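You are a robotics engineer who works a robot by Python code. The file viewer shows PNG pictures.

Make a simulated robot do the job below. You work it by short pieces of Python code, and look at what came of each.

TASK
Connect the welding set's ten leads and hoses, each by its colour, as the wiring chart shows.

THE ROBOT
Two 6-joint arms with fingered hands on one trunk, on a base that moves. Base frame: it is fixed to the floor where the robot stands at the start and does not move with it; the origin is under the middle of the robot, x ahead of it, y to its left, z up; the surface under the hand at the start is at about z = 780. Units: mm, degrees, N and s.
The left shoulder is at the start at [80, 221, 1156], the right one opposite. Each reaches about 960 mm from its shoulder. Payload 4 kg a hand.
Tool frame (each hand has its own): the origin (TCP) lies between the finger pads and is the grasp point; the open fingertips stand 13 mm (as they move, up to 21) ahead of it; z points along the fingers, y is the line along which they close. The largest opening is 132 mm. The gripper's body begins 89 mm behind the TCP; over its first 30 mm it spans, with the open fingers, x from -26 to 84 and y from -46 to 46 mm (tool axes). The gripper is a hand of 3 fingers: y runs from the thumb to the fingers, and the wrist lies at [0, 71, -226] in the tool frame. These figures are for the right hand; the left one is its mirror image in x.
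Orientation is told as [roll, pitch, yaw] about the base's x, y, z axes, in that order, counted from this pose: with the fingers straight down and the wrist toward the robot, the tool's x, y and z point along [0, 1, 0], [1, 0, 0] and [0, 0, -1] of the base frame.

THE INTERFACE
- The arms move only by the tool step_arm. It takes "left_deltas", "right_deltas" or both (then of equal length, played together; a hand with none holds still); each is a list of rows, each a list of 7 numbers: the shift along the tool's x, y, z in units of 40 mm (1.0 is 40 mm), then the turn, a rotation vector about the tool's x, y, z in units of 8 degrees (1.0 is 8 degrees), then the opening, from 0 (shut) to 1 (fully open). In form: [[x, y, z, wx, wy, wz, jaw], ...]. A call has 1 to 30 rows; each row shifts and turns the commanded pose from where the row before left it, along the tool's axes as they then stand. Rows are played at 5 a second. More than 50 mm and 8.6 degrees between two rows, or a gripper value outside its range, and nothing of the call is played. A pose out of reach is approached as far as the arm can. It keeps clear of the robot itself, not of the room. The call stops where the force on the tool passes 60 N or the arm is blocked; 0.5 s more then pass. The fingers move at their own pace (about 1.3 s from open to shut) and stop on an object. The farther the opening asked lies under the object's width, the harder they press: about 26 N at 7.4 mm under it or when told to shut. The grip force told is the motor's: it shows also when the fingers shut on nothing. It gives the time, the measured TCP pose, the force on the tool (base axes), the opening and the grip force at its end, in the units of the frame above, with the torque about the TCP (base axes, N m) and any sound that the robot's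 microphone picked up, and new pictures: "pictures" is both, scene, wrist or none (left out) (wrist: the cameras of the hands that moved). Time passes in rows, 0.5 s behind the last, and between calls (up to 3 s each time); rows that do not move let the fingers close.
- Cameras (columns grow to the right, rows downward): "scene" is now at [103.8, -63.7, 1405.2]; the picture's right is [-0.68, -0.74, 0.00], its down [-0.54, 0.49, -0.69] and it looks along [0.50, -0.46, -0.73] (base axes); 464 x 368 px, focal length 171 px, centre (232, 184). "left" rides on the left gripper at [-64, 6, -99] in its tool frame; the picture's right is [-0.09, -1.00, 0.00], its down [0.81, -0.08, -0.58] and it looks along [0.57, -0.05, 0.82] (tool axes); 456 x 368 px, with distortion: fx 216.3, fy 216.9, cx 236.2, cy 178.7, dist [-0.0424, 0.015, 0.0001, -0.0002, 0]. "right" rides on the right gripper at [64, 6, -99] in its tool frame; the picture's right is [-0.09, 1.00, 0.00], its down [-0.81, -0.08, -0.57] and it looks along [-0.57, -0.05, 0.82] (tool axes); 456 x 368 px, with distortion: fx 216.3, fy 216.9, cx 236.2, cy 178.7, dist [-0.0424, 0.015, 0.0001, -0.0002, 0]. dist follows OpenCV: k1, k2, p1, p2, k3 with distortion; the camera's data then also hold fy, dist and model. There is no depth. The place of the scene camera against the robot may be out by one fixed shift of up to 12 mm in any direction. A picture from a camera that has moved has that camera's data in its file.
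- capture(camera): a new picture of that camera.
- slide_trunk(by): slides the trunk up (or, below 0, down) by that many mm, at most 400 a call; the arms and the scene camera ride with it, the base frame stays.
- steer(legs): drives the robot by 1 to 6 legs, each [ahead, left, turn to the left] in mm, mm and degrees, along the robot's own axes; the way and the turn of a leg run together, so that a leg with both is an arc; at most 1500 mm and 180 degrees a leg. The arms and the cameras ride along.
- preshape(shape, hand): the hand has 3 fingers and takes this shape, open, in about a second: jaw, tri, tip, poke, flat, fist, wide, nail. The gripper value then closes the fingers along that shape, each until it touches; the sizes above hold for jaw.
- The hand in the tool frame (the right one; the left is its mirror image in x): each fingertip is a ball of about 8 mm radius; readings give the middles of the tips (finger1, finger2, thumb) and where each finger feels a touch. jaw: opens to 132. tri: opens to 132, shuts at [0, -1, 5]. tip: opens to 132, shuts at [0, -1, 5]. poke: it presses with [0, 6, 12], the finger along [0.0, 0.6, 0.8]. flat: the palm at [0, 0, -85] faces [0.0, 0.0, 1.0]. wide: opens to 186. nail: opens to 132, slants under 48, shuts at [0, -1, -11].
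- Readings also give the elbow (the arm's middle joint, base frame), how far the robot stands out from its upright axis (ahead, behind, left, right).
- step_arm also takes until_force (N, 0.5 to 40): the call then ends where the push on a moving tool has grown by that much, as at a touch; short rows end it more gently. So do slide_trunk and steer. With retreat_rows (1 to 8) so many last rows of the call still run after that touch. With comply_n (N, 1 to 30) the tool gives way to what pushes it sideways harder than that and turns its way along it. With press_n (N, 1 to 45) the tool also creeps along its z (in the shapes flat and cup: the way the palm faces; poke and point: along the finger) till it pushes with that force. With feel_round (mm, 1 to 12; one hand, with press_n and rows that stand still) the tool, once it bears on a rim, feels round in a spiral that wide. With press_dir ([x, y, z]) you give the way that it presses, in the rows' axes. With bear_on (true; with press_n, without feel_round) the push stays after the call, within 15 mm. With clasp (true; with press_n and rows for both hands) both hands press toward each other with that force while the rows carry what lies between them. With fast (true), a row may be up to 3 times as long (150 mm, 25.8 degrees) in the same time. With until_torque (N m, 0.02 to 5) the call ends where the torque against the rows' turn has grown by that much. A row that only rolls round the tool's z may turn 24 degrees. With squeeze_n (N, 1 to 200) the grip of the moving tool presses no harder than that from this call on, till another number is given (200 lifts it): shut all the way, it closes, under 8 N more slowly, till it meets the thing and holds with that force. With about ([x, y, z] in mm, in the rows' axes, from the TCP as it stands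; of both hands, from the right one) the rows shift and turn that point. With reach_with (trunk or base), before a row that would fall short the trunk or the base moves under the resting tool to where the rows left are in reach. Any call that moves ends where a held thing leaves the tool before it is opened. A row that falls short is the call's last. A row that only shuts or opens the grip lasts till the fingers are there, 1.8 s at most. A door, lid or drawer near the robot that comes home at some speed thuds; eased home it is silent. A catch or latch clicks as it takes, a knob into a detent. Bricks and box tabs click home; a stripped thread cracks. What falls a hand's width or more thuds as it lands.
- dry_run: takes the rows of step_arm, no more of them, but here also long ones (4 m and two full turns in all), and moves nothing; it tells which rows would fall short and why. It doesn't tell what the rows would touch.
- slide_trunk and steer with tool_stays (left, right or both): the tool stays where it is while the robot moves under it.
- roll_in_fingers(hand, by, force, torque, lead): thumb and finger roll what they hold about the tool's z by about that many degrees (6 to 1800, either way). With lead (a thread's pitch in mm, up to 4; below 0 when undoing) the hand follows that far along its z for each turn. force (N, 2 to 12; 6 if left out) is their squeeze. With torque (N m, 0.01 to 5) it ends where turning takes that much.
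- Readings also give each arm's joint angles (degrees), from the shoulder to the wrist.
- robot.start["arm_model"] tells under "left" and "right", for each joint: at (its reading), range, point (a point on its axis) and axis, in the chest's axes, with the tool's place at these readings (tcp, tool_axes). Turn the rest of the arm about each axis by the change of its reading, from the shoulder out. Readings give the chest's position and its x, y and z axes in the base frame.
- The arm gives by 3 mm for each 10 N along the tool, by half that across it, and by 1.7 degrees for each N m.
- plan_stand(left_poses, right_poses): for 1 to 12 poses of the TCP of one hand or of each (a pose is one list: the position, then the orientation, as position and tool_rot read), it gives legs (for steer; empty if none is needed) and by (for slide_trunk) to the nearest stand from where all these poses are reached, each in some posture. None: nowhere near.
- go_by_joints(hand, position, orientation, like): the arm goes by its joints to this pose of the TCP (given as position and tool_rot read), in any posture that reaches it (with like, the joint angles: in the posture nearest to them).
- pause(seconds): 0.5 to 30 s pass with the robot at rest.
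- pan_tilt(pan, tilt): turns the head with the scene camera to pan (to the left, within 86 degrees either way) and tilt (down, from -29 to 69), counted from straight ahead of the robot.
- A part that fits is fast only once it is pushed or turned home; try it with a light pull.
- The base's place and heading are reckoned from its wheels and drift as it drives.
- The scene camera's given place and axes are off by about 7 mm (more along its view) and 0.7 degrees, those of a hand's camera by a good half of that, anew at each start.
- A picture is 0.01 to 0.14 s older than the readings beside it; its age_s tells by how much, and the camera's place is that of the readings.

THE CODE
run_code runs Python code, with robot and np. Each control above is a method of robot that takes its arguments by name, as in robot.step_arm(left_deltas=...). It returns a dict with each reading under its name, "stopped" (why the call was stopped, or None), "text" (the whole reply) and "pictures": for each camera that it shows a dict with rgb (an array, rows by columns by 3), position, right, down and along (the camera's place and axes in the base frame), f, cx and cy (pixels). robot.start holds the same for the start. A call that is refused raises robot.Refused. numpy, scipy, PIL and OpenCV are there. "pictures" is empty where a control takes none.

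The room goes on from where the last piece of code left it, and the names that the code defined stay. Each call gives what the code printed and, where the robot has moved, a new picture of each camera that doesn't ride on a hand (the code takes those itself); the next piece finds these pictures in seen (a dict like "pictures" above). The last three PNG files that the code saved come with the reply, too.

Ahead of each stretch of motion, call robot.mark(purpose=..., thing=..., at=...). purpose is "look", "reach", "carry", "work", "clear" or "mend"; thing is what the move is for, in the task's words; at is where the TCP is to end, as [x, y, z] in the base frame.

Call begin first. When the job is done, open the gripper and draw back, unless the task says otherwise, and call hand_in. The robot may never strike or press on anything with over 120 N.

Request:
begin()

```text
The code runs in /workdir/runs/start0.
time: 0.0
left_position: [728.3, 220.1, 612.0]
left_tool_rot: [0.0, -28.6, 0.0]
left_ft_force: [0.7, 0.6, 0.3]
left_moment: [-0.04, 0.0, -0.04]
left_gripper_width: 131.9
left_finger_force: 0.1
left_shape: jaw
left_fingertips: [[-12.5, 74.1, 5.4], [13.8, 74.4, 5.0], [-0.2, -74.6, 3.9]]
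left_joint angles: [0.0, 37.2, 0.0, 53.2, 0.0, -101.7, 0.0]
left_elbow: [335.7, 220.5, 883.5]
right_position: [239.0, -242.4, 1271.6]
right_tool_rot: [0.0, 0.1, -0.1]
right_ft_force: [-0.8, 0.0, -0.4]
right_moment: [0.02, 0.01, -0.01]
right_gripper_width: 131.6
right_finger_force: 0.1
right_shape: jaw
right_fingertips: [[11.9, 74.0, 5.1], [-12.6, 73.8, 4.6], [-0.2, -74.6, 4.2]]
right_joint angles: [5.3, 89.1, 0.0, 123.0, 3.6, 108.2, -3.0]
right_elbow: [452.8, -256.1, 1186.1]
trunk travel left (down, up): [-409.0, 431.0]
robot x, y, heading: [-2.1, -0.4, 0.3]
stands out: [807.0, 290.0, 292.0, 310.0]
chest position: [3.3, -0.8, 1156.9]
chest axes: [[1.0, 0.0, -0.0033], [0.0, 1.0, 0.0001], [0.0033, -0.0001, 1.0]]
head pan, tilt: [-42.5, 46.5]
at 0 s; pictures: scene
```

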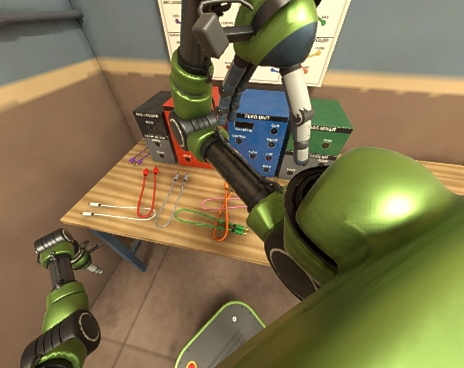

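```python
from PIL import Image
import cv2, json
print({k:(v if k not in ('pictures','text') else None) for k,v in robot.start.items()})
def save(p,name,s=3,crop=None):
    im=Image.fromarray(p['rgb'] if isinstance(p,dict) else p)
    if crop: im=im.crop(crop)
    im=im.resize((int(im.width*s),int(im.height*s)),Image.LANCZOS); im.save(name)
P={}
for c in ['scene','left','right']:
    r=robot.capture(camera=c)
    p=r['pictures'][c]; P[c]=p
    print(c,{k:v for k,v in p.items() if k!='rgb'})
    save(p,c+'.png',2.5)
```

```text
{'stopped': None, 'text': None, 'time': 0.0, 'left_position': [728.3, 220.1, 612.0], 'left_tool_rot': [0.0, -28.6, 0.0], 'left_ft_force': [0.7, 0.6, 0.3], 'left_moment': [-0.04, 0.0, -0.04], 'left_gripper_width': 131.9, 'left_finger_force': 0.1, 'left_shape': 'jaw', 'left_fingertips': [[-12.5, 74.1, 5.4], [13.8, 74.4, 5.0], [-0.2, -74.6, 3.9]], 'left_joint angles': [0.0, 37.2, 0.0, 53.2, 0.0, -101.7, 0.0], 'left_elbow': [335.7, 220.5, 883.5], 'right_position': [239.0, -242.4, 1271.6], 'right_tool_rot': [0.0, 0.1, -0.1], 'right_ft_force': [-0.8, 0.0, -0.4], 'right_moment': [0.02, 0.01, -0.01], 'right_gripper_width': 131.6, 'right_finger_force': 0.1, 'right_shape': 'jaw', 'right_fingertips': [[11.9, 74.0, 5.1], [-12.6, 73.8, 4.6], [-0.2, -74.6, 4.2]], 'right_joint angles': [5.3, 89.1, 0.0, 123.0, 3.6, 108.2, -3.0], 'right_elbow': [452.8, -256.1, 1186.1], 'trunk travel left (down, up)': [-409.0, 431.0], 'robot x, y, heading': [-2.1, -0.4, 0.3], 'stands out': [807.0, 290.0, 292.0, 310.0], 'chest position': [3.3, -0.8, 1156.9], 'chest axes': [[1.0, 0.0, -0.0033], [0.0, 1.0, 0.0001], [0.0033, -0.0001, 1.0]], 'head pan, tilt': [-42.5, 46.5], 'pictures': None, 'arm_model': {'left': {'at': [0.0, 37.21, 0.0, 53.24, 0.0, -101.67, 0.01], 'range': [[-107.0, 107.0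], [-66.0, 124.0], [0.0, 0.0], [2.0, 147.0], [-164.0, 164.0], [-115.0, 115.0], [-172.0, 172.0]], 'point': [[75.8, 221.0, 104.0], [76.2, 221.0, 0.4], [144.5, 221.0, -89.0], [334.1, 221.0, -274.5], [444.0, 221.0, -311.2], [676.5, 221.0, -308.6], [663.1, 221.0, -377.3]], 'axis': [[-0.0033, 0.0001, 1.0], [0.0, -1.0, 0.0001], [0.0, 0.0, 0.0], [0.0, -1.0, 0.0001], [-0.9999, 0.0, -0.0113], [0.0, -1.0, 0.0001], [0.1913, 0.0002, 0.9815]], 'slides': [False, False, False, False, False, False, False], 'tcp': [723.9, 221.0, -540.2], 'tool_axes': [[-0.0002, 1.0, -0.0001], [0.8749, 0.0002, 0.4844], [0.4844, 0.0, -0.8749]]}, 'right': {'at': [5.35, 89.05, 0.0, 123.0, 3.6, 108.16, -2.98], 'range': [[-107.0, 107.0], [-66.0, 124.0], [0.0, 0.0], [2.0, 147.0], [-164.0, 164.0], [-115.0, 115.0], [-172.0, 172.0]], 'point': [[75.8, -220.6, 104.0], [76.2, -220.7, 0.4], [188.2, -231.1, -1.1], [450.0, -255.7, 33.4], [423.8, -253.2, 146.2], [300.3, -241.7, 342.9], [255.6, -241.7, 289.1]], 'axis': [[0.0033, -0.0001, -1.0], [-0.0932, -0.9956, -0.0002], [0.0, 0.0, 0.0], [-0.0932, -0.9956, -0.0002], [-0.5312, 0.0496, 0.8458], [-0.0401, -0.9986, 0.0333], [-0.6385, 0.0, -0.7696]], 'slides': [False, False, False, False, False, False, False], 'tcp': [230.8, -241.7, 116.9], 'tool_axes': [[0.0001, 1.0, -0.0002], [1.0, -0.0001, 0.0056], [0.0056, -0.0002, -1.0]]}}}
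scene {'position': array([ 103.8,  -63.7, 1405.2]), 'right': array([-0.676 , -0.7369,  0.0021]), 'down': array([-0.5372,  0.4907, -0.686 ]), 'along': array([ 0.5045, -0.4649, -0.7276]), 'f': 170.6, 'cx': 232.0, 'cy': 184.0, 'age_s': 0.079}
left {'position': array([685.4, 156.8, 700. ]), 'right': array([-0.8737, -0.0931, -0.4774]), 'down': array([-0.3428,  0.8142,  0.4686]), 'along': array([ 0.3451,  0.573 , -0.7433]), 'f': 216.3, 'cx': 236.2, 'cy': 178.7, 'fy': 216.9, 'dist': array([-0.0424,  0.015 ,  0.0001, -0.0002,  0.    ]), 'model': 'radial', 'age_s': 0.075}
right {'position': array([ 245.5, -179.4, 1370.8]), 'right': array([ 9.957e-01, -9.240e-02, -6.000e-04]), 'down': array([-0.0751, -0.8142,  0.5757]), 'along': array([-0.0537, -0.5731, -0.8177]), 'f': 216.3, 'cx': 236.2, 'cy': 178.7, 'fy': 216.9, 'dist': array([-0.0424,  0.015 ,  0.0001, -0.0002,  0.    ]), 'model': 'radial', 'age_s': 0.105}
at 0 s; pictures: scene.png, left.png, right.png
```

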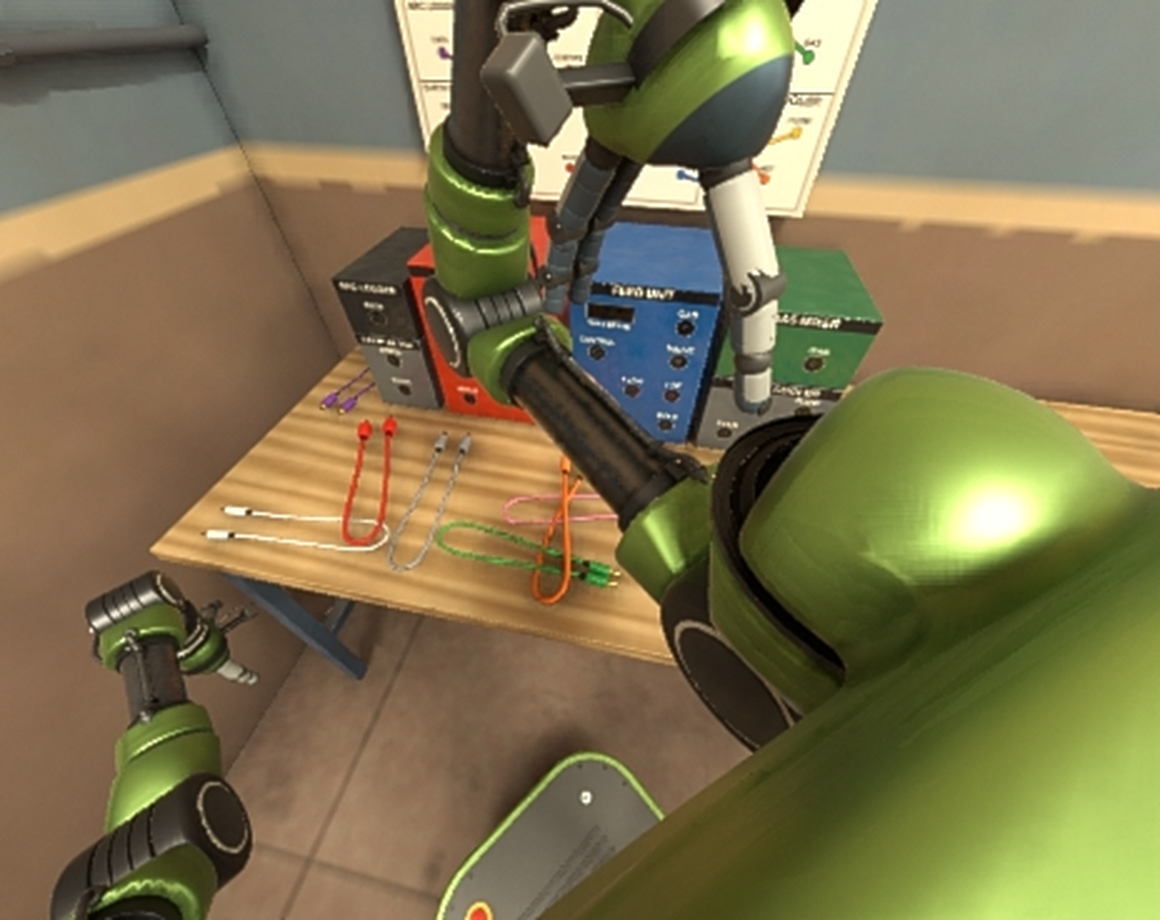

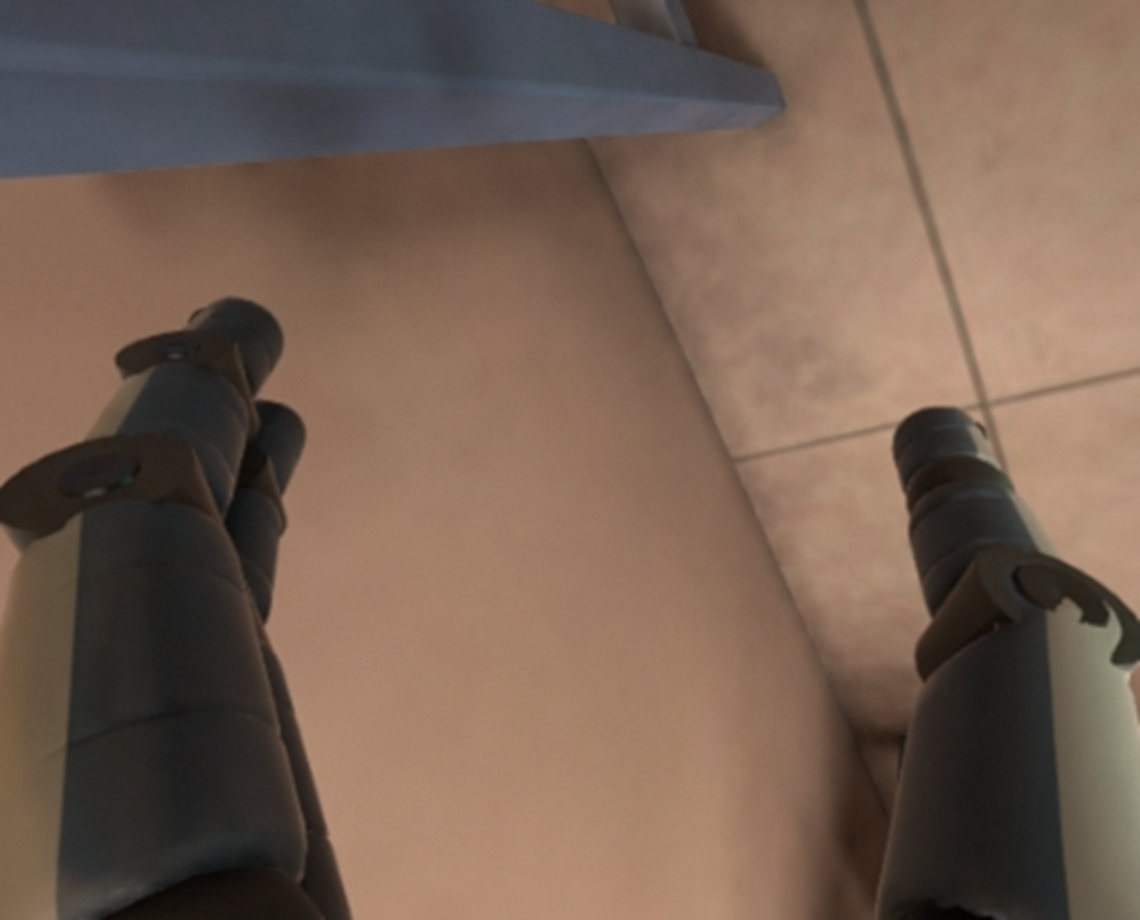

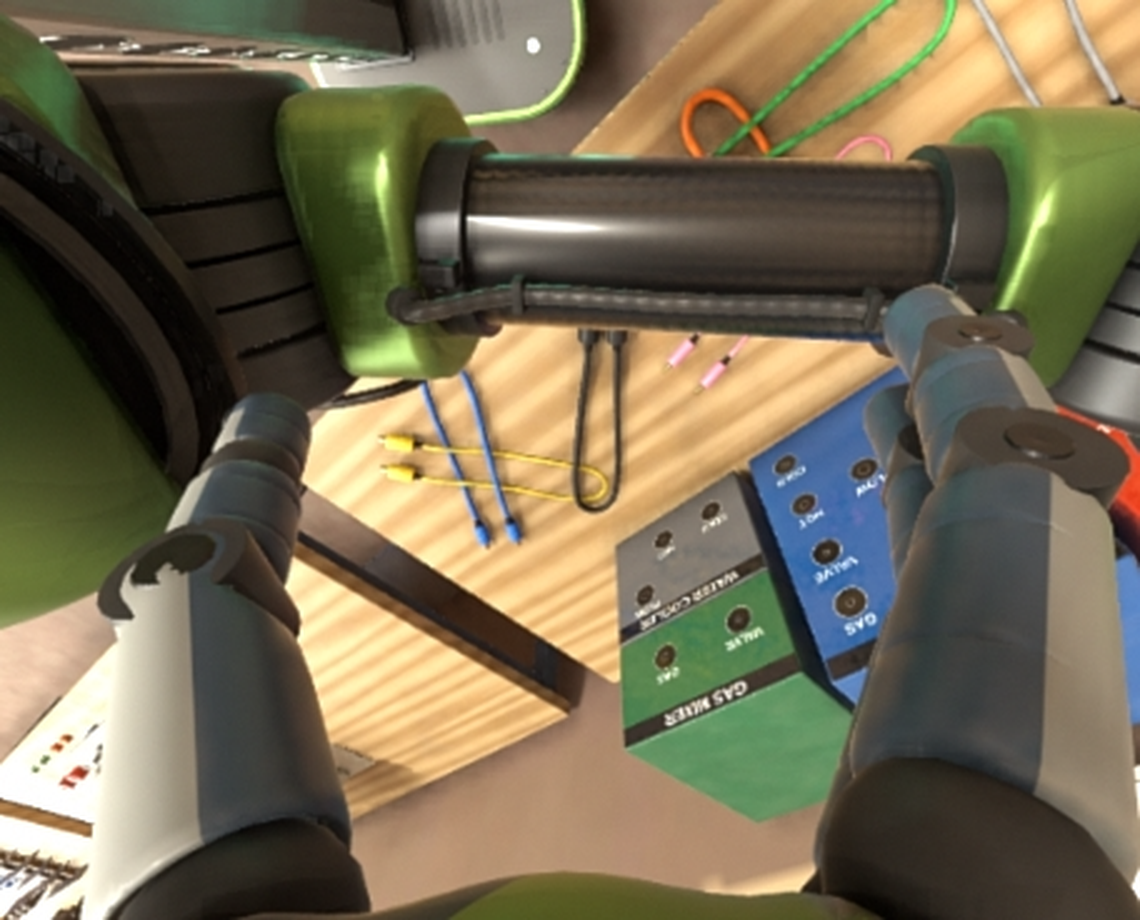

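```python
def ray(p,u,v):
    u=np.asarray(u,float);v=np.asarray(v,float)
    if 'dist' in p:
        K=np.array([[p['f'],0,p['cx']],[0,p['fy'],p['cy']],[0,0,1]])
        xy=cv2.undistortPoints(np.array([[[u,v]]],float),K,np.array(p['dist']))[0,0]
    else: xy=np.array([(u-p['cx'])/p['f'],(v-p['cy'])/p['f']])
    d=np.array(p['along'])+xy[0]*np.array(p['right'])+xy[1]*np.array(p['down'])
    return np.array(p['position'],float),d/np.linalg.norm(d)
def onz(p,u,v,z=780):
    o,d=ray(p,u,v); return o+d*(z-o[2])/d[2]
def proj(p,X):
    X=np.asarray(X,float)-np.array(p['position'])
    z=X@np.array(p['along']); x=X@np.array(p['right'])/z; y=X@np.array(p['down'])/z
    if 'dist' in p:
        k1,k2,p1,p2,k3=p['dist']; r2=x*x+y*y; g=1+k1*r2+k2*r2*r2
        x,y=x*g+2*p1*x*y+p2*(r2+2*x*x), y*g+p1*(r2+2*y*y)+2*p2*x*y
    return np.stack([p['cx']+p['f']*x,p['cy']+p.get('fy',p['f'])*y],-1),z
s=P['scene']
for n,(u,v) in dict(corner=(152,550),edge=(665,665),backl=(362,352),unit_l=(385,402),unit_2=(445,410),blue_r=(690,442),far_r=(1150,412)).items():
    print(n,onz(s,u/2.5,v/2.5).round())
r=P['right']
for n,(u,v) in dict(edge1=(720,0),edge2=(580,145),corner=(300,440),back=(610,680),cool_r=(617,545),cool_l=(735,472),blue=(752,458),blue2=(900,370),oth1=(300,535),oth2=(570,712)).items():
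    print(n,onz(r,u/2.5,v/2.5).round())
```

```text
corner [868. 207. 780.]
edge [ 170. -286.  780.]
backl [1215. -303.  780.]
unit_l [ 976. -255.  780.]
unit_2 [ 858. -343.  780.]
blue_r [ 420. -669.  780.]
far_r [ -223. -1517.   780.]
edge1 [ 361. -138.  780.]
edge2 [ 230. -238.  780.]
corner [-180. -547.  780.]
back [  193. -1146.   780.]
cool_r [ 230. -780.  780.]
cool_l [ 402. -654.  780.]
blue [ 424. -632.  780.]
blue2 [ 596. -514.  780.]
oth1 [-251. -717.  780.]
oth2 [  103. -1256.   780.]
at 0 s; pictures: none, as the robot has not moved
```

```python
lib = r'''
import numpy as np, cv2
from PIL import Image, ImageDraw
from scipy.spatial.transform import Rotation as Rot, Slerp
from scipy.optimize import least_squares
R0=np.array([[0,1,0],[1,0,0],[0,0,-1]],float).T
def rpy2R(rpy): return Rot.from_euler('xyz',rpy,degrees=True).as_matrix()@R0
def R2rpy(R): return Rot.from_matrix(R@R0.T).as_euler('xyz',degrees=True)
def Rz(a): return Rot.from_euler('z',a,degrees=True).as_matrix()
def Ry(a): return Rot.from_euler('y',a,degrees=True).as_matrix()
def Rx(a): return Rot.from_euler('x',a,degrees=True).as_matrix()
def unit(v): v=np.asarray(v,float); return v/np.linalg.norm(v)
def rod(ax,a):
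    K=np.array([[0,-ax[2],ax[1]],[ax[2],0,-ax[0]],[-ax[1],ax[0],0]])
    return np.eye(3)+np.sin(a)*K+(1-np.cos(a))*K@K
JI=[0,1,3,4,5,6]
def fk(h,q,full=False):
    m=AM[h]; R=np.eye(3); t=np.zeros(3); pts=[]; axs=[]
    for k,i in enumerate(JI):
        p=np.array(m['point'][i]); ax=unit(m['axis'][i])
        pts.append(R@p+t); axs.append(R@ax)
        Ri=rod(ax,np.radians(q[k]-m['at'][i]))
        t=t+R@(p-Ri@p); R=R@Ri
    P=R@np.array(m['tcp'])+t; Rt=R@np.array(m['tool_axes']).T
    if full: return P,Rt,np.array(pts),np.array(axs)
    return P,Rt
def ik(h,P,Rt,q0,it=40):
    q=np.array(q0,float)
    for _ in range(it):
        p,R,pts,axs=fk(h,q,True)
        e=np.r_[(P-p)/300,Rot.from_matrix(Rt@R.T).as_rotvec()]
        if np.linalg.norm(e)<2e-4: return q,True
        J=np.vstack([np.cross(axs,p-pts).T/300,axs.T])
        dq=np.linalg.solve(J.T@J+1e-4*np.eye(6),J.T@e)
        n=np.abs(dq).max()
        if n>0.4: dq*=0.4/n
        q=q+np.degrees(dq)
    return q,False
def margin(h,q):
    r=np.array([AM[h]['range'][i] for i in JI]); return np.minimum(q-r[:,0],r[:,1]-q).min()
def iks(h,P,Rt):
    out=[]
    for q5 in (-110,0,110):
      for q6 in (-60,60):
        for q7 in (-110,0,110):
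            q,ok=ik(h,P,Rt,[0,30,80,q5,q6,q7])
            if not ok: continue
            q=(q+180)%360-180
            if margin(h,q)>-15 and not any(np.abs(q-o).max()<1 for o in out): out.append(q)
    return out
def plugR(h,yaw,th,cfg):
    # plug points along yaw; fingers lean th toward the plug's tip; cfg B: camera on the tip's side, A: camera behind
    n=np.array([np.cos(np.radians(yaw)),np.sin(np.radians(yaw)),0]); up=np.array([0,0,1.])
    s,c=np.sin(np.radians(th)),np.cos(np.radians(th))
    z=n*s-up*c; cam=(n*c+up*s)*(1 if cfg=='B' else -1)
    x=cam*(1 if h=='right' else -1)
    return np.array([x,np.cross(z,x),z]).T
'''
AM=robot.start['arm_model']
exec(lib); open('lib.py','w').write(lib)
for h in ('left','right'):
    q=np.array(robot.start[h+'_joint angles'])[JI]
    p,R=fk(h,q); print(p+np.array(robot.start['chest position']),R2rpy(R))
np.set_printoptions(precision=1,suppress=True,linewidth=200)
import time;t0=time.time()
for cfg in 'AB':
  for th in (0,30,):
    for P_ in ([740,-100,900-1157],[740,-400,850-1157],[740,150,950-1157]):
        print(cfg,th,P_,[q.round().tolist() for q in iks('right',np.array(P_,float),plugR('right',0,th,cfg))])
    for yaw in (0,90,180,-90):
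        print('  grasp',cfg,th,yaw,[q.round().tolist() for q in iks('right',np.array([520,-150,790-1157.]),plugR('right',yaw,th,cfg))])
print(time.time()-t0)
print(onz(s,225/2.5,770/2.5,0),onz(s,290/2.5,690/2.5,0),onz(s,362/2.5,678/2.5,0))
```

```text
[726.79871236 220.18410432 616.29025008] [-8.62524342e-03 -2.88916896e+01  5.09647424e-03]
[ 234.17465781 -242.33141675 1273.88777578] [-0.00511883 -0.4105757   0.06098724]
A 0 [740, -100, -257] [[-16.0, 66.0, 45.0, -43.0, -116.0, -92.0], [-16.0, 66.0, 45.0, 137.0, 116.0, 88.0]]
A 0 [740, -400, -307] [[9.0, 58.0, 52.0, -40.0, -100.0, -110.0], [9.0, 58.0, 52.0, 140.0, 100.0, 70.0]]
A 0 [740, 150, -207] []
  grasp A 0 0 [[-18.0, 22.0, 107.0, -53.0, -130.0, -108.0], [-18.0, 22.0, 107.0, 127.0, 130.0, 72.0]]
  grasp A 0 90 [[-11.0, 12.0, 124.0, -7.0, -96.0, -172.0], [-11.0, 12.0, 124.0, 173.0, 96.0, 8.0]]
  grasp A 0 180 [[0.0, 20.0, 112.0, 48.0, -121.0, 120.0], [0.0, 20.0, 112.0, -132.0, 121.0, -60.0]]
  grasp A 0 -90 []
A 30 [740, -100, -257] [[-19.0, 44.0, 83.0, -50.0, -107.0, -84.0], [-19.0, 44.0, 83.0, 130.0, 107.0, 96.0]]
A 30 [740, -400, -307] [[11.0, 37.0, 87.0, -34.0, -88.0, -100.0], [11.0, 37.0, 87.0, 146.0, 88.0, 80.0]]
A 30 [740, 150, -207] [[-39.0, 72.0, 35.0, -51.0, -107.0, -56.0], [-39.0, 72.0, 36.0, 129.0, 107.0, 124.0]]
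  grasp A 30 0 [[-23.0, 6.0, 125.0, -53.0, -111.0, -85.0], [-23.0, 6.0, 125.0, 127.0, 111.0, 95.0]]
  grasp A 30 90 [[6.0, 8.0, 122.0, 27.0, -89.0, -165.0], [6.0, 8.0, 122.0, -153.0, 89.0, 15.0]]
  grasp A 30 180 []
  grasp A 30 -90 []
B 0 [740, -100, -257] [[-4.0, 60.0, 57.0, 42.0, -108.0, 111.0], [-4.0, 60.0, 57.0, -138.0, 108.0, -69.0]]
B 0 [740, -400, -307] [[21.0, 70.0, 28.0, 40.0, -109.0, 79.0], [21.0, 85.0, -4.0, 37.0, -96.0, 69.0], [21.0, 70.0, 28.0, -140.0, 109.0, -101.0]]
B 0 [740, 150, -207] []
  grasp B 0 0 [[0.0, 20.0, 112.0, 48.0, -121.0, 120.0], [0.0, 20.0, 112.0, -132.0, 121.0, -60.0]]
  grasp B 0 90 []
  grasp B 0 180 [[-18.0, 22.0, 107.0, -53.0, -130.0, -108.0], [-18.0, 22.0, 107.0, 127.0, 130.0, 72.0]]
  grasp B 0 -90 [[-11.0, 12.0, 124.0, -7.0, -96.0, -172.0], [-11.0, 12.0, 124.0, 173.0, 96.0, 8.0]]
B 30 [740, -100, -257] [[-5.0, 40.0, 91.0, 38.0, -96.0, 101.0], [-5.0, 40.0, 91.0, -142.0, 96.0, -79.0]]
B 30 [740, -400, -307] [[24.0, 44.0, 75.0, 50.0, -104.0, 74.0], [24.0, 44.0, 75.0, -130.0, 104.0, -106.0]]
B 30 [740, 150, -207] [[-29.0, 55.0, 71.0, 23.0, -83.0, 114.0], [-29.0, 55.0, 71.0, -157.0, 83.0, -66.0]]
  grasp B 30 0 [[0.0, 2.0, 130.0, 41.0, -99.0, 98.0], [0.0, 2.0, 130.0, -139.0, 99.0, -82.0]]
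  grasp B 30 90 []
  grasp B 30 180 []
  grasp B 30 -90 [[-26.0, 13.0, 115.0, -39.0, -96.0, 179.0], [-26.0, 13.0, 115.0, 141.0, 95.0, -1.0]]
2.5107789039611816
[878.2 514.3   0. ] [966.2 320.9   0. ] [853. 148.   0.]
at 0 s; pictures: none, as the robot has not moved
```

```python
for ch in (1157,1300,1400):
  print('chest',ch)
  for cfg in 'AB':
    th=15
    for P_ in ([700,-100,900],[700,-400,850],[700,100,1000]):
        print(' ',cfg,th,P_,[q.round().tolist() for q in iks('right',np.array(P_,float)-[0,0,ch],plugR('right',0,th,cfg)) if q[4]<0])
    for yaw in (0,90,180,-90):
        print('    grasp',cfg,th,yaw,[q.round().tolist() for q in iks('right',np.array([480,-150,790.-ch]),plugR('right',yaw,th,cfg)) if q[4]<0])
for h,sg in (('right',-1),('left',1)):
    q0=np.array(robot.start[h+'_joint angles'])[JI]
    Pt=np.array([520,sg*400,980-1157.]); Rt=plugR(h,0,40,'B')
    for q in iks(h,Pt,Rt):
        p0=fk(h,q0)[0]; path=np.array([fk(h,q0+(q-q0)*a)[0] for a in np.linspace(0,1,11)])
        d=unit(Pt-p0); dev=np.linalg.norm((path-p0)-np.outer((path-p0)@d,d),axis=1)
        print(h,q.round(),dev.max().round(),R2rpy(Rt)); print((path+[0,0,1157]).round().T)
```

```text
chest 1157
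  A 15 [700, -100, 900] [[-19.0, 48.0, 80.0, -50.0, -118.0, -94.0]]
  A 15 [700, -400, 850] [[11.0, 41.0, 84.0, -37.0, -100.0, -111.0]]
  A 15 [700, 100, 1000] [[-35.0, 73.0, 46.0, -49.0, -122.0, -76.0]]
    grasp A 15 0 [[-22.0, 10.0, 124.0, -54.0, -124.0, -98.0]]
    grasp A 15 90 [[-2.0, 5.0, 131.0, 10.0, -95.0, -168.0]]
    grasp A 15 180 [[0.0, 21.0, 108.0, 55.0, -128.0, 131.0]]
    grasp A 15 -90 []
  B 15 [700, -100, 900] [[-5.0, 44.0, 88.0, 41.0, -108.0, 111.0]]
  B 15 [700, -400, 850] [[24.0, 47.0, 72.0, 48.0, -116.0, 84.0]]
  B 15 [700, 100, 1000] [[-24.0, 61.0, 73.0, 31.0, -101.0, 124.0]]
    grasp B 15 0 [[0.0, 6.0, 129.0, 44.0, -113.0, 111.0]]
    grasp B 15 90 []
    grasp B 15 180 []
    grasp B 15 -90 [[-21.0, 8.0, 127.0, -25.0, -99.0, -176.0]]
chest 1300
  A 15 [700, -100, 900] [[-19.0, 38.0, 72.0, -44.0, -106.0, -81.0]]
  A 15 [700, -400, 850] [[11.0, 33.0, 73.0, -37.0, -85.0, -99.0]]
  A 15 [700, 100, 1000] [[-35.0, 62.0, 44.0, -44.0, -114.0, -66.0]]
    grasp A 15 0 [[-22.0, 0.0, 110.0, -45.0, -108.0, -78.0]]
    grasp A 15 90 [[-2.0, -6.0, 116.0, 11.0, -70.0, -172.0]]
    grasp A 15 180 [[0.0, 13.0, 94.0, 45.0, -114.0, 112.0]]
    grasp A 15 -90 []
  B 15 [700, -100, 900] [[-5.0, 34.0, 81.0, 39.0, -94.0, 100.0]]
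  B 15 [700, -400, 850] [[24.0, 41.0, 59.0, 43.0, -102.0, 70.0]]
  B 15 [700, 100, 1000] [[-24.0, 48.0, 72.0, 31.0, -90.0, 117.0]]
    grasp B 15 0 [[0.0, -4.0, 114.0, 40.0, -94.0, 94.0]]
    grasp B 15 90 []
    grasp B 15 180 [[-17.0, 16.0, 89.0, -42.0, -124.0, -97.0]]
    grasp B 15 -90 [[-21.0, -2.0, 113.0, -25.0, -76.0, -166.0]]
chest 1400
  A 15 [700, -100, 900] [[-19.0, 36.0, 59.0, -42.0, -95.0, -70.0]]
  A 15 [700, -400, 850] [[11.0, 32.0, 58.0, -39.0, -72.0, -89.0]]
  A 15 [700, 100, 1000] [[-35.0, 60.0, 31.0, -41.0, -103.0, -55.0], [-35.0, 78.0, -7.0, -40.0, -88.0, -42.0]]
    grasp A 15 0 [[-22.0, -1.0, 95.0, -42.0, -96.0, -66.0]]
    grasp A 15 90 [[-2.0, -8.0, 101.0, 13.0, -53.0, -176.0]]
    grasp A 15 180 [[0.0, 13.0, 78.0, 41.0, -102.0, 100.0]]
    grasp A 15 -90 []
  B 15 [700, -100, 900] [[-5.0, 31.0, 69.0, 39.0, -83.0, 90.0]]
  B 15 [700, -400, 850] [[24.0, 43.0, 39.0, 42.0, -88.0, 57.0]]
  B 15 [700, 100, 1000] [[-24.0, 42.0, 65.0, 31.0, -79.0, 110.0]]
    grasp B 15 0 [[0.0, -6.0, 99.0, 41.0, -81.0, 83.0]]
    grasp B 15 90 [[-1.0, 15.0, 75.0, 16.0, -129.0, 2.0]]
    grasp B 15 180 [[-17.0, 16.0, 73.0, -37.0, -111.0, -85.0]]
    grasp B 15 -90 [[-21.0, -4.0, 97.0, -28.0, -61.0, -158.0]]
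right [  40.   30.  127.   76. -124.  100.] 404.0 [ 40.   0. -90.]
[[ 231.  160.  131.  161.  250.  376.  504.  599.  635.  605.  520.]
 [-242. -288. -334. -373. -404. -423. -431. -426. -414. -402. -400.]
 [1274. 1312. 1393. 1486. 1556. 1571. 1518. 1406. 1258. 1107.  980.]]
right [  40.   30.  127. -104.  124.  -80.] 144.0 [ 40.   0. -90.]
[[ 231.  254.  288.  329.  375.  422.  465.  499.  521.  528.  520.]
 [-242. -209. -184. -171. -171. -184. -212. -250. -297. -349. -400.]
 [1274. 1256. 1241. 1225. 1207. 1185. 1156. 1120. 1078. 1031.  980.]]
left [  40.   30.  127.   76. -124.  100.] 105.0 [-40.   0.  90.]
[[723. 738. 743. 740. 728. 709. 682. 649. 610. 567. 520.]
 [221. 252. 282. 312. 338. 361. 379. 392. 400. 402. 400.]
 [616. 658. 700. 743. 786. 827. 867. 903. 934. 960. 980.]]
left [  40.   30.  127. -104.  124.  -80.] 329.0 [-40.   0.  90.]
[[ 723.  824.  877.  876.  835.  776.  718.  670.  629.  583.  520.]
 [ 221.  296.  357.  386.  378.  345.  306.  284.  294.  337.  400.]
 [ 616.  706.  837.  977. 1090. 1156. 1169. 1138. 1084. 1026.  980.]]
at 0 s; pictures: none, as the robot has not moved
```

```python
lib2 = r'''
ST=dict(robot.start) if 'ST' not in globals() else ST
def upd(r):
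    for k,v in r.items():
        if k not in ('pictures','text'): ST[k]=v
    return r
def pose(h): return np.array(ST[h+'_position'],float), rpy2R(ST[h+'_tool_rot'])
def joints(h): return np.array(ST[h+'_joint angles'],float)[JI]
def jaw_now(h): return JAW[h]
JAW={'left':1.0,'right':1.0} if 'JAW' not in globals() else JAW
def dense(wps,blend=40,n=40):
    # wps: list of (p,R); corners are rounded off
    Ps=np.array([w[0] for w in wps],float); Rs=Rot.from_matrix(np.array([w[1] for w in wps]))
    K=len(wps)-1; u=np.linspace(0,K,K*n+1)
    P=np.array([np.interp(u,np.arange(K+1),Ps[:,i]) for i in range(3)]).T
    R=Slerp(np.arange(K+1),Rs)(u)
    for k in range(1,K):
        a=np.linalg.norm(Ps[k]-Ps[k-1]); b=np.linalg.norm(Ps[k+1]-Ps[k])
        if min(a,b)<1: continue
        bl=blend[k-1] if hasattr(blend,'__len__') else blend
        ia=int(n*min(.5,bl/a)); ib=int(n*min(.5,bl/b))
        if ia+ib<2: continue
        A,B=P[k*n-ia].copy(),P[k*n+ib].copy(); t=np.linspace(0,1,ia+ib+1)[:,None]
        P[k*n-ia:k*n+ib+1]=(1-t)**2*A+2*t*(1-t)*Ps[k]+t**2*B
    return P,R
def sample(P,R,v=42,w=7.5,N=None,ease=True):
    dp=np.linalg.norm(np.diff(P,axis=0),axis=1); dw=np.degrees((R[:-1].inv()*R[1:]).magnitude())
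    s=np.r_[0,np.cumsum(np.maximum(np.maximum(dp/v,dw/w),1e-9))]
    if N is None: N=max(1,int(np.ceil(s[-1]+(1.3 if ease and s[-1]>0.3 else 0))))
    wt=np.ones(N)
    if ease and N>=3: wt[0]=.55; wt[-1]=.35; wt[-2]=min(wt[-2],.8)
    si=np.cumsum(wt)/wt.sum()*s[-1]; si[-1]=s[-1]
    u=np.interp(si,s,np.arange(len(s)))
    Pp=np.array([np.interp(u,np.arange(len(s)),P[:,i]) for i in range(3)]).T
    Rr=Slerp(np.arange(len(s)),R)(np.clip(u,0,len(s)-1)).as_matrix()
    return list(zip(Pp,Rr))
def torows(p0,R0_,poses,jaws):
    rows=[]; p,R=p0,R0_
    for (pn,Rn),j in zip(poses,jaws):
        rows.append([float(x) for x in np.r_[R.T@(pn-p)/40,np.degrees(Rot.from_matrix(R.T@Rn).as_rotvec())/8,np.clip(j,0,1)]]); p,R=pn,Rn
    return rows
def chestT():
    return np.array(ST['chest position'],float),np.array(ST['chest axes'],float).T
def track(h,poses,q=None,dz=0,verbose=True):
    c,C=chestT(); c=c+[0,0,dz]; q=joints(h) if q is None else q; mm=1e9; out=[]
    for p,R in poses:
        q,ok=ik(h,C.T@(p-c),C.T@R,q); out.append(q)
        mm=min(mm,margin(h,q) if ok else -99)
    if verbose: print(h,'margin',round(mm,1),'end q',q.round())
    return mm,np.array(out)
def plan(h,wps,jaw=None,blend=40,v=42,w=7.5,N=None,ease=True):
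    p0,R_=pose(h); P,R=dense([(p0,R_)]+list(wps),blend)
    poses=sample(P,R,v,w,N,ease)
    jaws=[JAW[h] if jaw is None else jaw]*len(poses)
    return poses,torows(p0,R_,poses,jaws)
def brief(r,hs=('left','right')):
    print('t',r.get('time'),'stopped:',r.get('stopped'), {k:r[k] for k in r if 'sound' in k or 'heard' in k})
    for h in hs:
        print(' ',h,r[h+'_position'],r[h+'_tool_rot'],'F',r[h+'_ft_force'],'M',r[h+'_moment'],'w',r[h+'_gripper_width'],'g',r[h+'_finger_force'],'q',np.array(r[h+'_joint angles'])[JI])
    known=[k for k in r]
    for ln in r['text'].split('\n'):
        if ln.split(':')[0] not in robot.start and ln.strip(): print('  >>',ln[:300])
def play(rowsd,**kw):
    n=len(next(iter(rowsd.values()))); r=None
    k=int(np.ceil(n/30)); m=int(np.ceil(n/k))
    for i in range(0,n,m):
        r=upd(robot.step_arm(**{h+'_deltas':x[i:i+m] for h,x in rowsd.items()},**kw))
        for h,x in rowsd.items(): JAW[h]=x[i:i+m][-1][6]
        if r['stopped']: break
    brief(r,tuple(rowsd)); return r
def cap(c):
    return robot.capture(camera=c)['pictures'][c]
'''
exec(lib2); open('lib2.py','w').write(lib2)
tgt=np.array([440,400,1000.])
poses,rows=plan('left',[(tgt,plugR('left',0,30,'A'))])
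mm,qs=track('left',poses); print(len(rows),qs.round()[::2])
print(robot.dry_run(left_deltas=rows)['text'])
```

```text
left margin -15.4 end q [  24.   31.  148.  -35. -130. -137.]
14 [[   0.   35.   59.   -3. -106.   -4.]
 [   1.   27.   82.  -14. -118.  -22.]
 [   3.   23.  100.  -25. -125.  -44.]
 [   5.   20.  115.  -36. -127.  -68.]
 [   9.   20.  128.  -42. -126.  -92.]
 [  14.   23.  139.  -42. -126. -115.]
 [  22.   29.  147.  -37. -129. -134.]]
left hand would fall short: row 3, 4, 5, 6, 7, 8, 9, 10, 11, 12, 13, 14 (row 3: joint 5 at its end (1 is at the shoulder); short by 25.0 mm and 4.0 degrees; the last pose is in reach with the trunk moved by 150.0 mm; with reach_with the robot looks for a place from which the rows are in reach)
left fingertips at the last pose, as now bent (base frame): [[430.0, 327.0, 989.0], [451.0, 327.0, 1002.0], [440.0, 476.0, 996.0]]
at 0 s; pictures: scene
```

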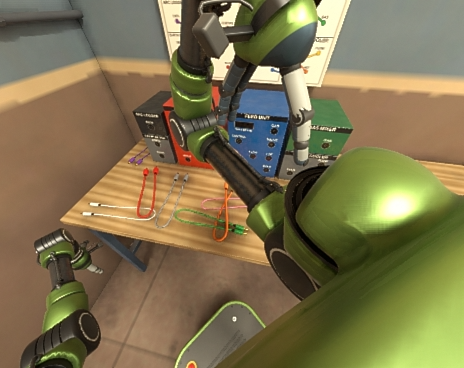

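```python
lib3 = r'''
def jpath(h,wps,q_like=None,n=40):
    # path that is straight in joint space through the poses wps; returns dense P,R and the joint vectors
    c,C=chestT(); p0,R_=pose(h)
    q,ok=ik(h,C.T@(p0-c),C.T@R_,joints(h)); Q=[q]
    for i,(p,R) in enumerate(wps):
        q,ok=ik(h,C.T@(p-c),C.T@R,Q[-1] if q_like is None or q_like[i] is None else q_like[i]); assert ok; Q.append(q)
    Q=np.array(Q); u=np.linspace(0,len(Q)-1,n*(len(Q)-1)+1)
    if len(Q)>2:
        from scipy.interpolate import PchipInterpolator
        Qd=PchipInterpolator(np.arange(len(Q)),Q)(u)
    else: Qd=np.array([np.interp(u,np.arange(len(Q)),Q[:,i]) for i in range(6)]).T
    F=[fk(h,q) for q in Qd]
    P=np.array([C@f[0]+c for f in F]); R=Rot.from_matrix(np.array([C@f[1] for f in F]))
    return P,R,Q
def jplan(h,wps,q_like=None,jaw=None,v=42,w=7.5,N=None):
    P,R,Q=jpath(h,wps,q_like); poses=sample(P,R,v,w,N)
    poses[-1]=(np.array(wps[-1][0],float),wps[-1][1])
    p0,R_=pose(h)
    return poses,torows(p0,R_,poses,[JAW[h] if jaw is None else jaw]*len(poses))
'''
exec(lib3); open('lib3.py','w').write(lib3)
robot.mark(purpose='reach',thing='leads on the bench (raise the hands above the bench top)',at=[728,220,812])
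r=upd(robot.slide_trunk(by=200)); brief(r); print(r['chest position'])
tgt=np.array([500,380,950.])
poses,rows=jplan('left',[(tgt,plugR('left',0,30,'A'))],[[10,10,110,-40,-95,-100]])
mm,qs=track('left',poses); print(len(rows)); print(np.array([p for p,_ in poses]).round().T)
print(robot.dry_run(left_deltas=rows)['text'])
```

```text
t 3.1 stopped: None {}
  left [727.4, 219.5, 810.9] [-0.1, -28.5, 0.1] F [-0.6, 0.5, 0.0] M [0.0, 0.01, -0.02] w 131.9 g 0.1 q [   0.    37.    53.9    0.  -102.3    0. ]
  right [240.5, -242.7, 1470.8] [0.0, 0.1, -0.1] F [-0.5, 0.1, -1.0] M [0.01, -0.01, 0.0] w 131.6 g 0.1 q [  5.3  89.3 122.6   3.6 108.2  -3. ]
[4.6, -0.2, 1354.2]
left margin 14.0 end q [  16.   -3.  128.  -31.  -87. -104.]
15
[[728. 727. 723. 716. 706. 693. 678. 659. 639. 616. 591. 564. 535. 511. 500.]
 [225. 235. 246. 256. 267. 278. 289. 301. 313. 325. 338. 351. 365. 375. 380.]
 [814. 820. 827. 835. 844. 853. 863. 873. 883. 894. 906. 919. 933. 945. 950.]]
every row is in reach
left fingertips at the last pose, as now bent (base frame): [[491.0, 307.0, 940.0], [512.0, 307.0, 952.0], [501.0, 456.0, 947.0]]
at 3 s; pictures: scene
```

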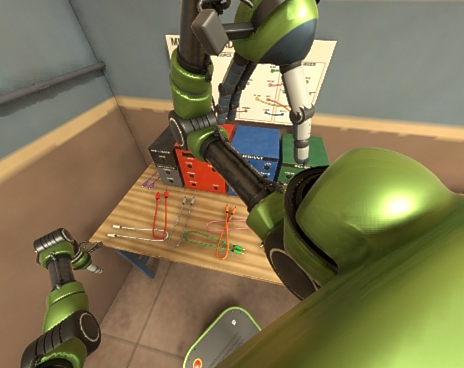

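```python
robot.mark(purpose='reach',thing='leads on the bench (left hand ready)',at=tgt.tolist())
r=play({'left':rows})
print(R2rpy(plugR('left',0,30,'A')))
th=np.radians(-55.1); n=np.array([.577,-.817]); t=np.array([.817,.577]); D=40*n+190*t
V=np.array([[np.sin(th)/th,-(1-np.cos(th))/th],[(1-np.cos(th))/th,np.sin(th)/th]]); a=np.linalg.solve(V,D); print(D,a)
robot.mark(purpose='reach',thing='welding set (stand in front of the bench)',at=[780,-120,950])
r=upd(robot.steer(legs=[[float(a[0]),float(a[1]),-55.1]])); brief(r); print(r['robot x, y, heading'])
r=upd(robot.pan_tilt(pan=0,tilt=38)); S1=r['pictures']['scene']; save(S1,'scene.png',3)
L1=cap('left'); save(L1,'left.png',2.5)
```

```text
t 7.5 stopped: None {}
  left [499.8, 379.7, 951.1] [29.9, 0.0, -89.9] F [-0.1, -0.5, 0.3] M [-0.03, 0.02, 0.04] w 131.9 g 0.1 q [  16.2   -2.9  128.8  -30.8  -86.9 -104.3]
  >> left joints allow a turn about the tool's z of: [60.0, -40.0]
[ 30.   0. -90.]
[178.3  76.9] [127.4 156.7]
t 10.8 stopped: None {}
  left [776.0, -121.1, 950.9] [29.9, -0.1, -145.8] F [0.0, 0.0, 0.2] M [-0.01, 0.01, 0.0] w 131.9 g 0.0 q [  16.2   -2.9  128.8  -30.8  -87.  -104.4]
  right [114.9, -255.9, 1469.8] [0.0, 0.3, -55.7] F [-0.6, -0.2, 0.6] M [0.03, -0.02, 0.05] w 131.6 g 0.1 q [  5.3  89.2 122.5   3.6 108.3  -3. ]
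[178.0, 78.2, -56.0]
at 12 s; pictures: scene, scene.png, left.png
```

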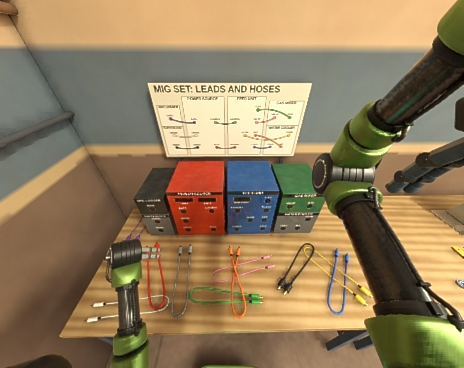

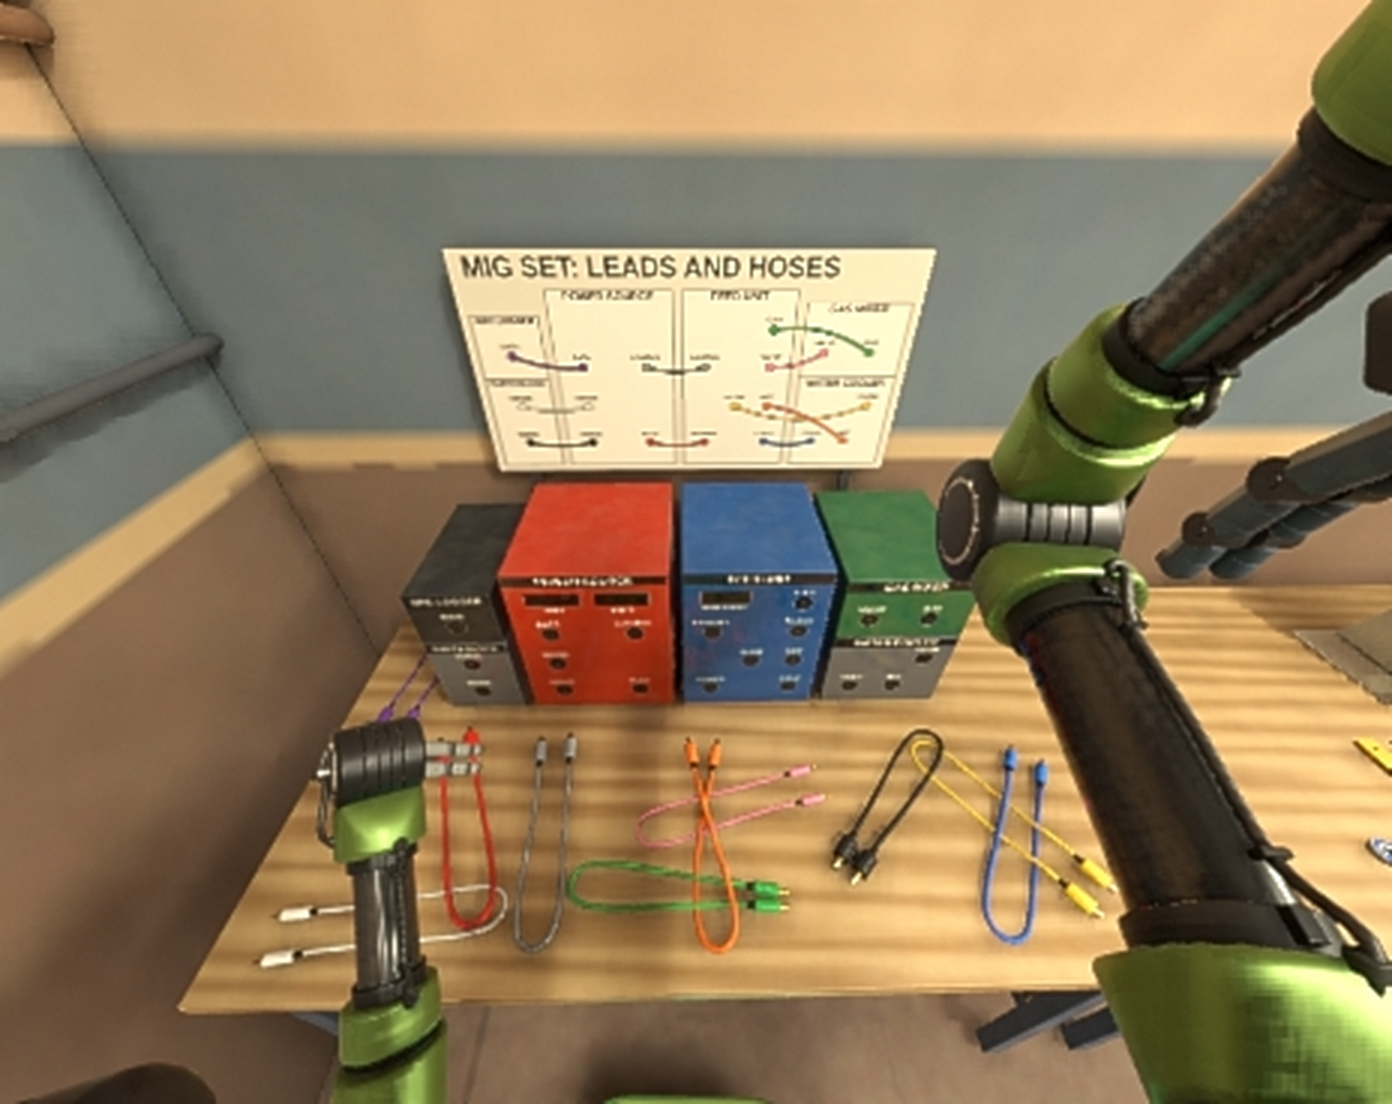

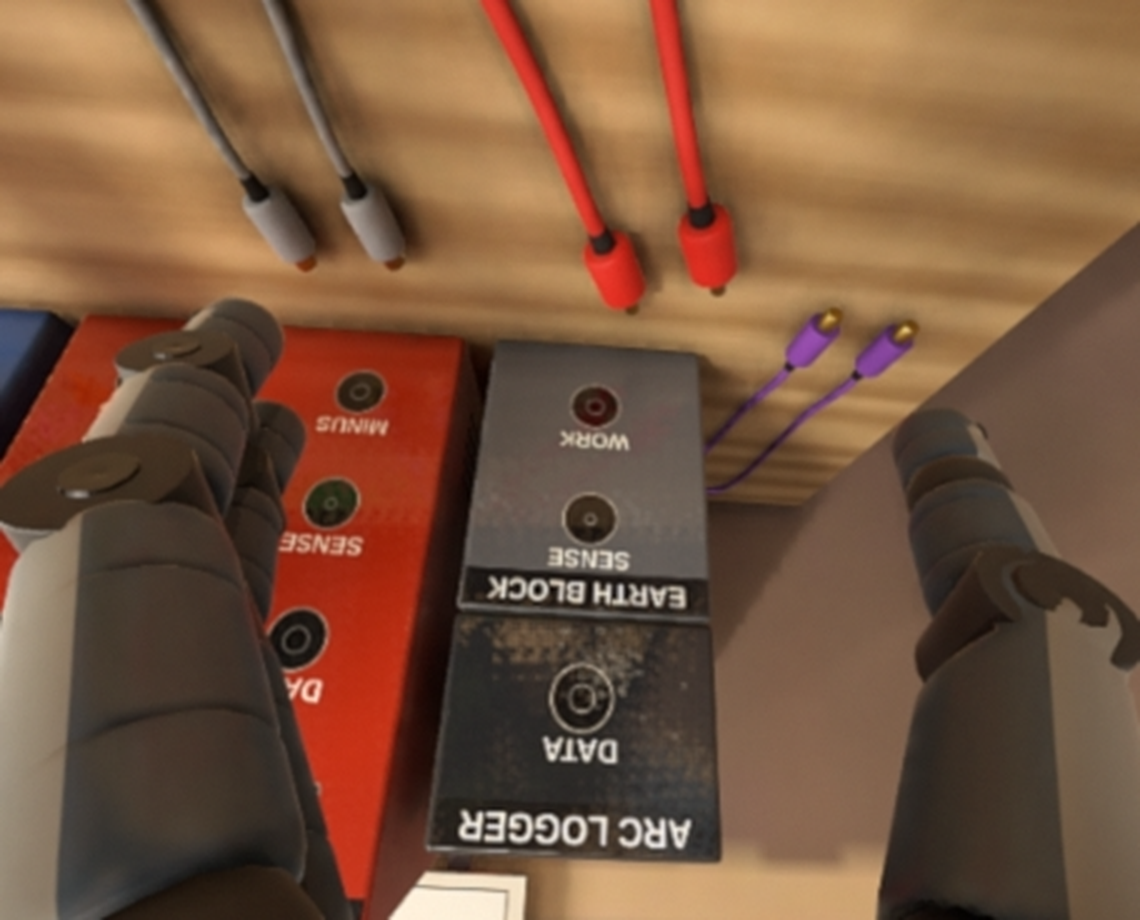

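```python
def avg(c,n=8):
    ps=[cap(c) for _ in range(n)]; p=dict(ps[-1]); p['rgb']=np.mean([x['rgb'].astype(float) for x in ps],0).round().astype(np.uint8); return p
S1=avg('scene')
save(S1,'a.png',8,(140,78,320,162)); save(S1,'b.png',7,(125,155,335,245)); save(S1,'c.png',4.5,(55,205,385,340))
print({k:v for k,v in S1.items() if k!='rgb'})
```

```text
{'position': array([ 256.1,  -33.7, 1617.6]), 'right': array([-0.8, -0.6,  0. ]), 'down': array([-0.3,  0.5, -0.8]), 'along': array([ 0.4, -0.7, -0.6]), 'f': 170.6, 'cx': 232.0, 'cy': 184.0, 'age_s': 0.103}
at 12 s; pictures: a.png, b.png, c.png
```

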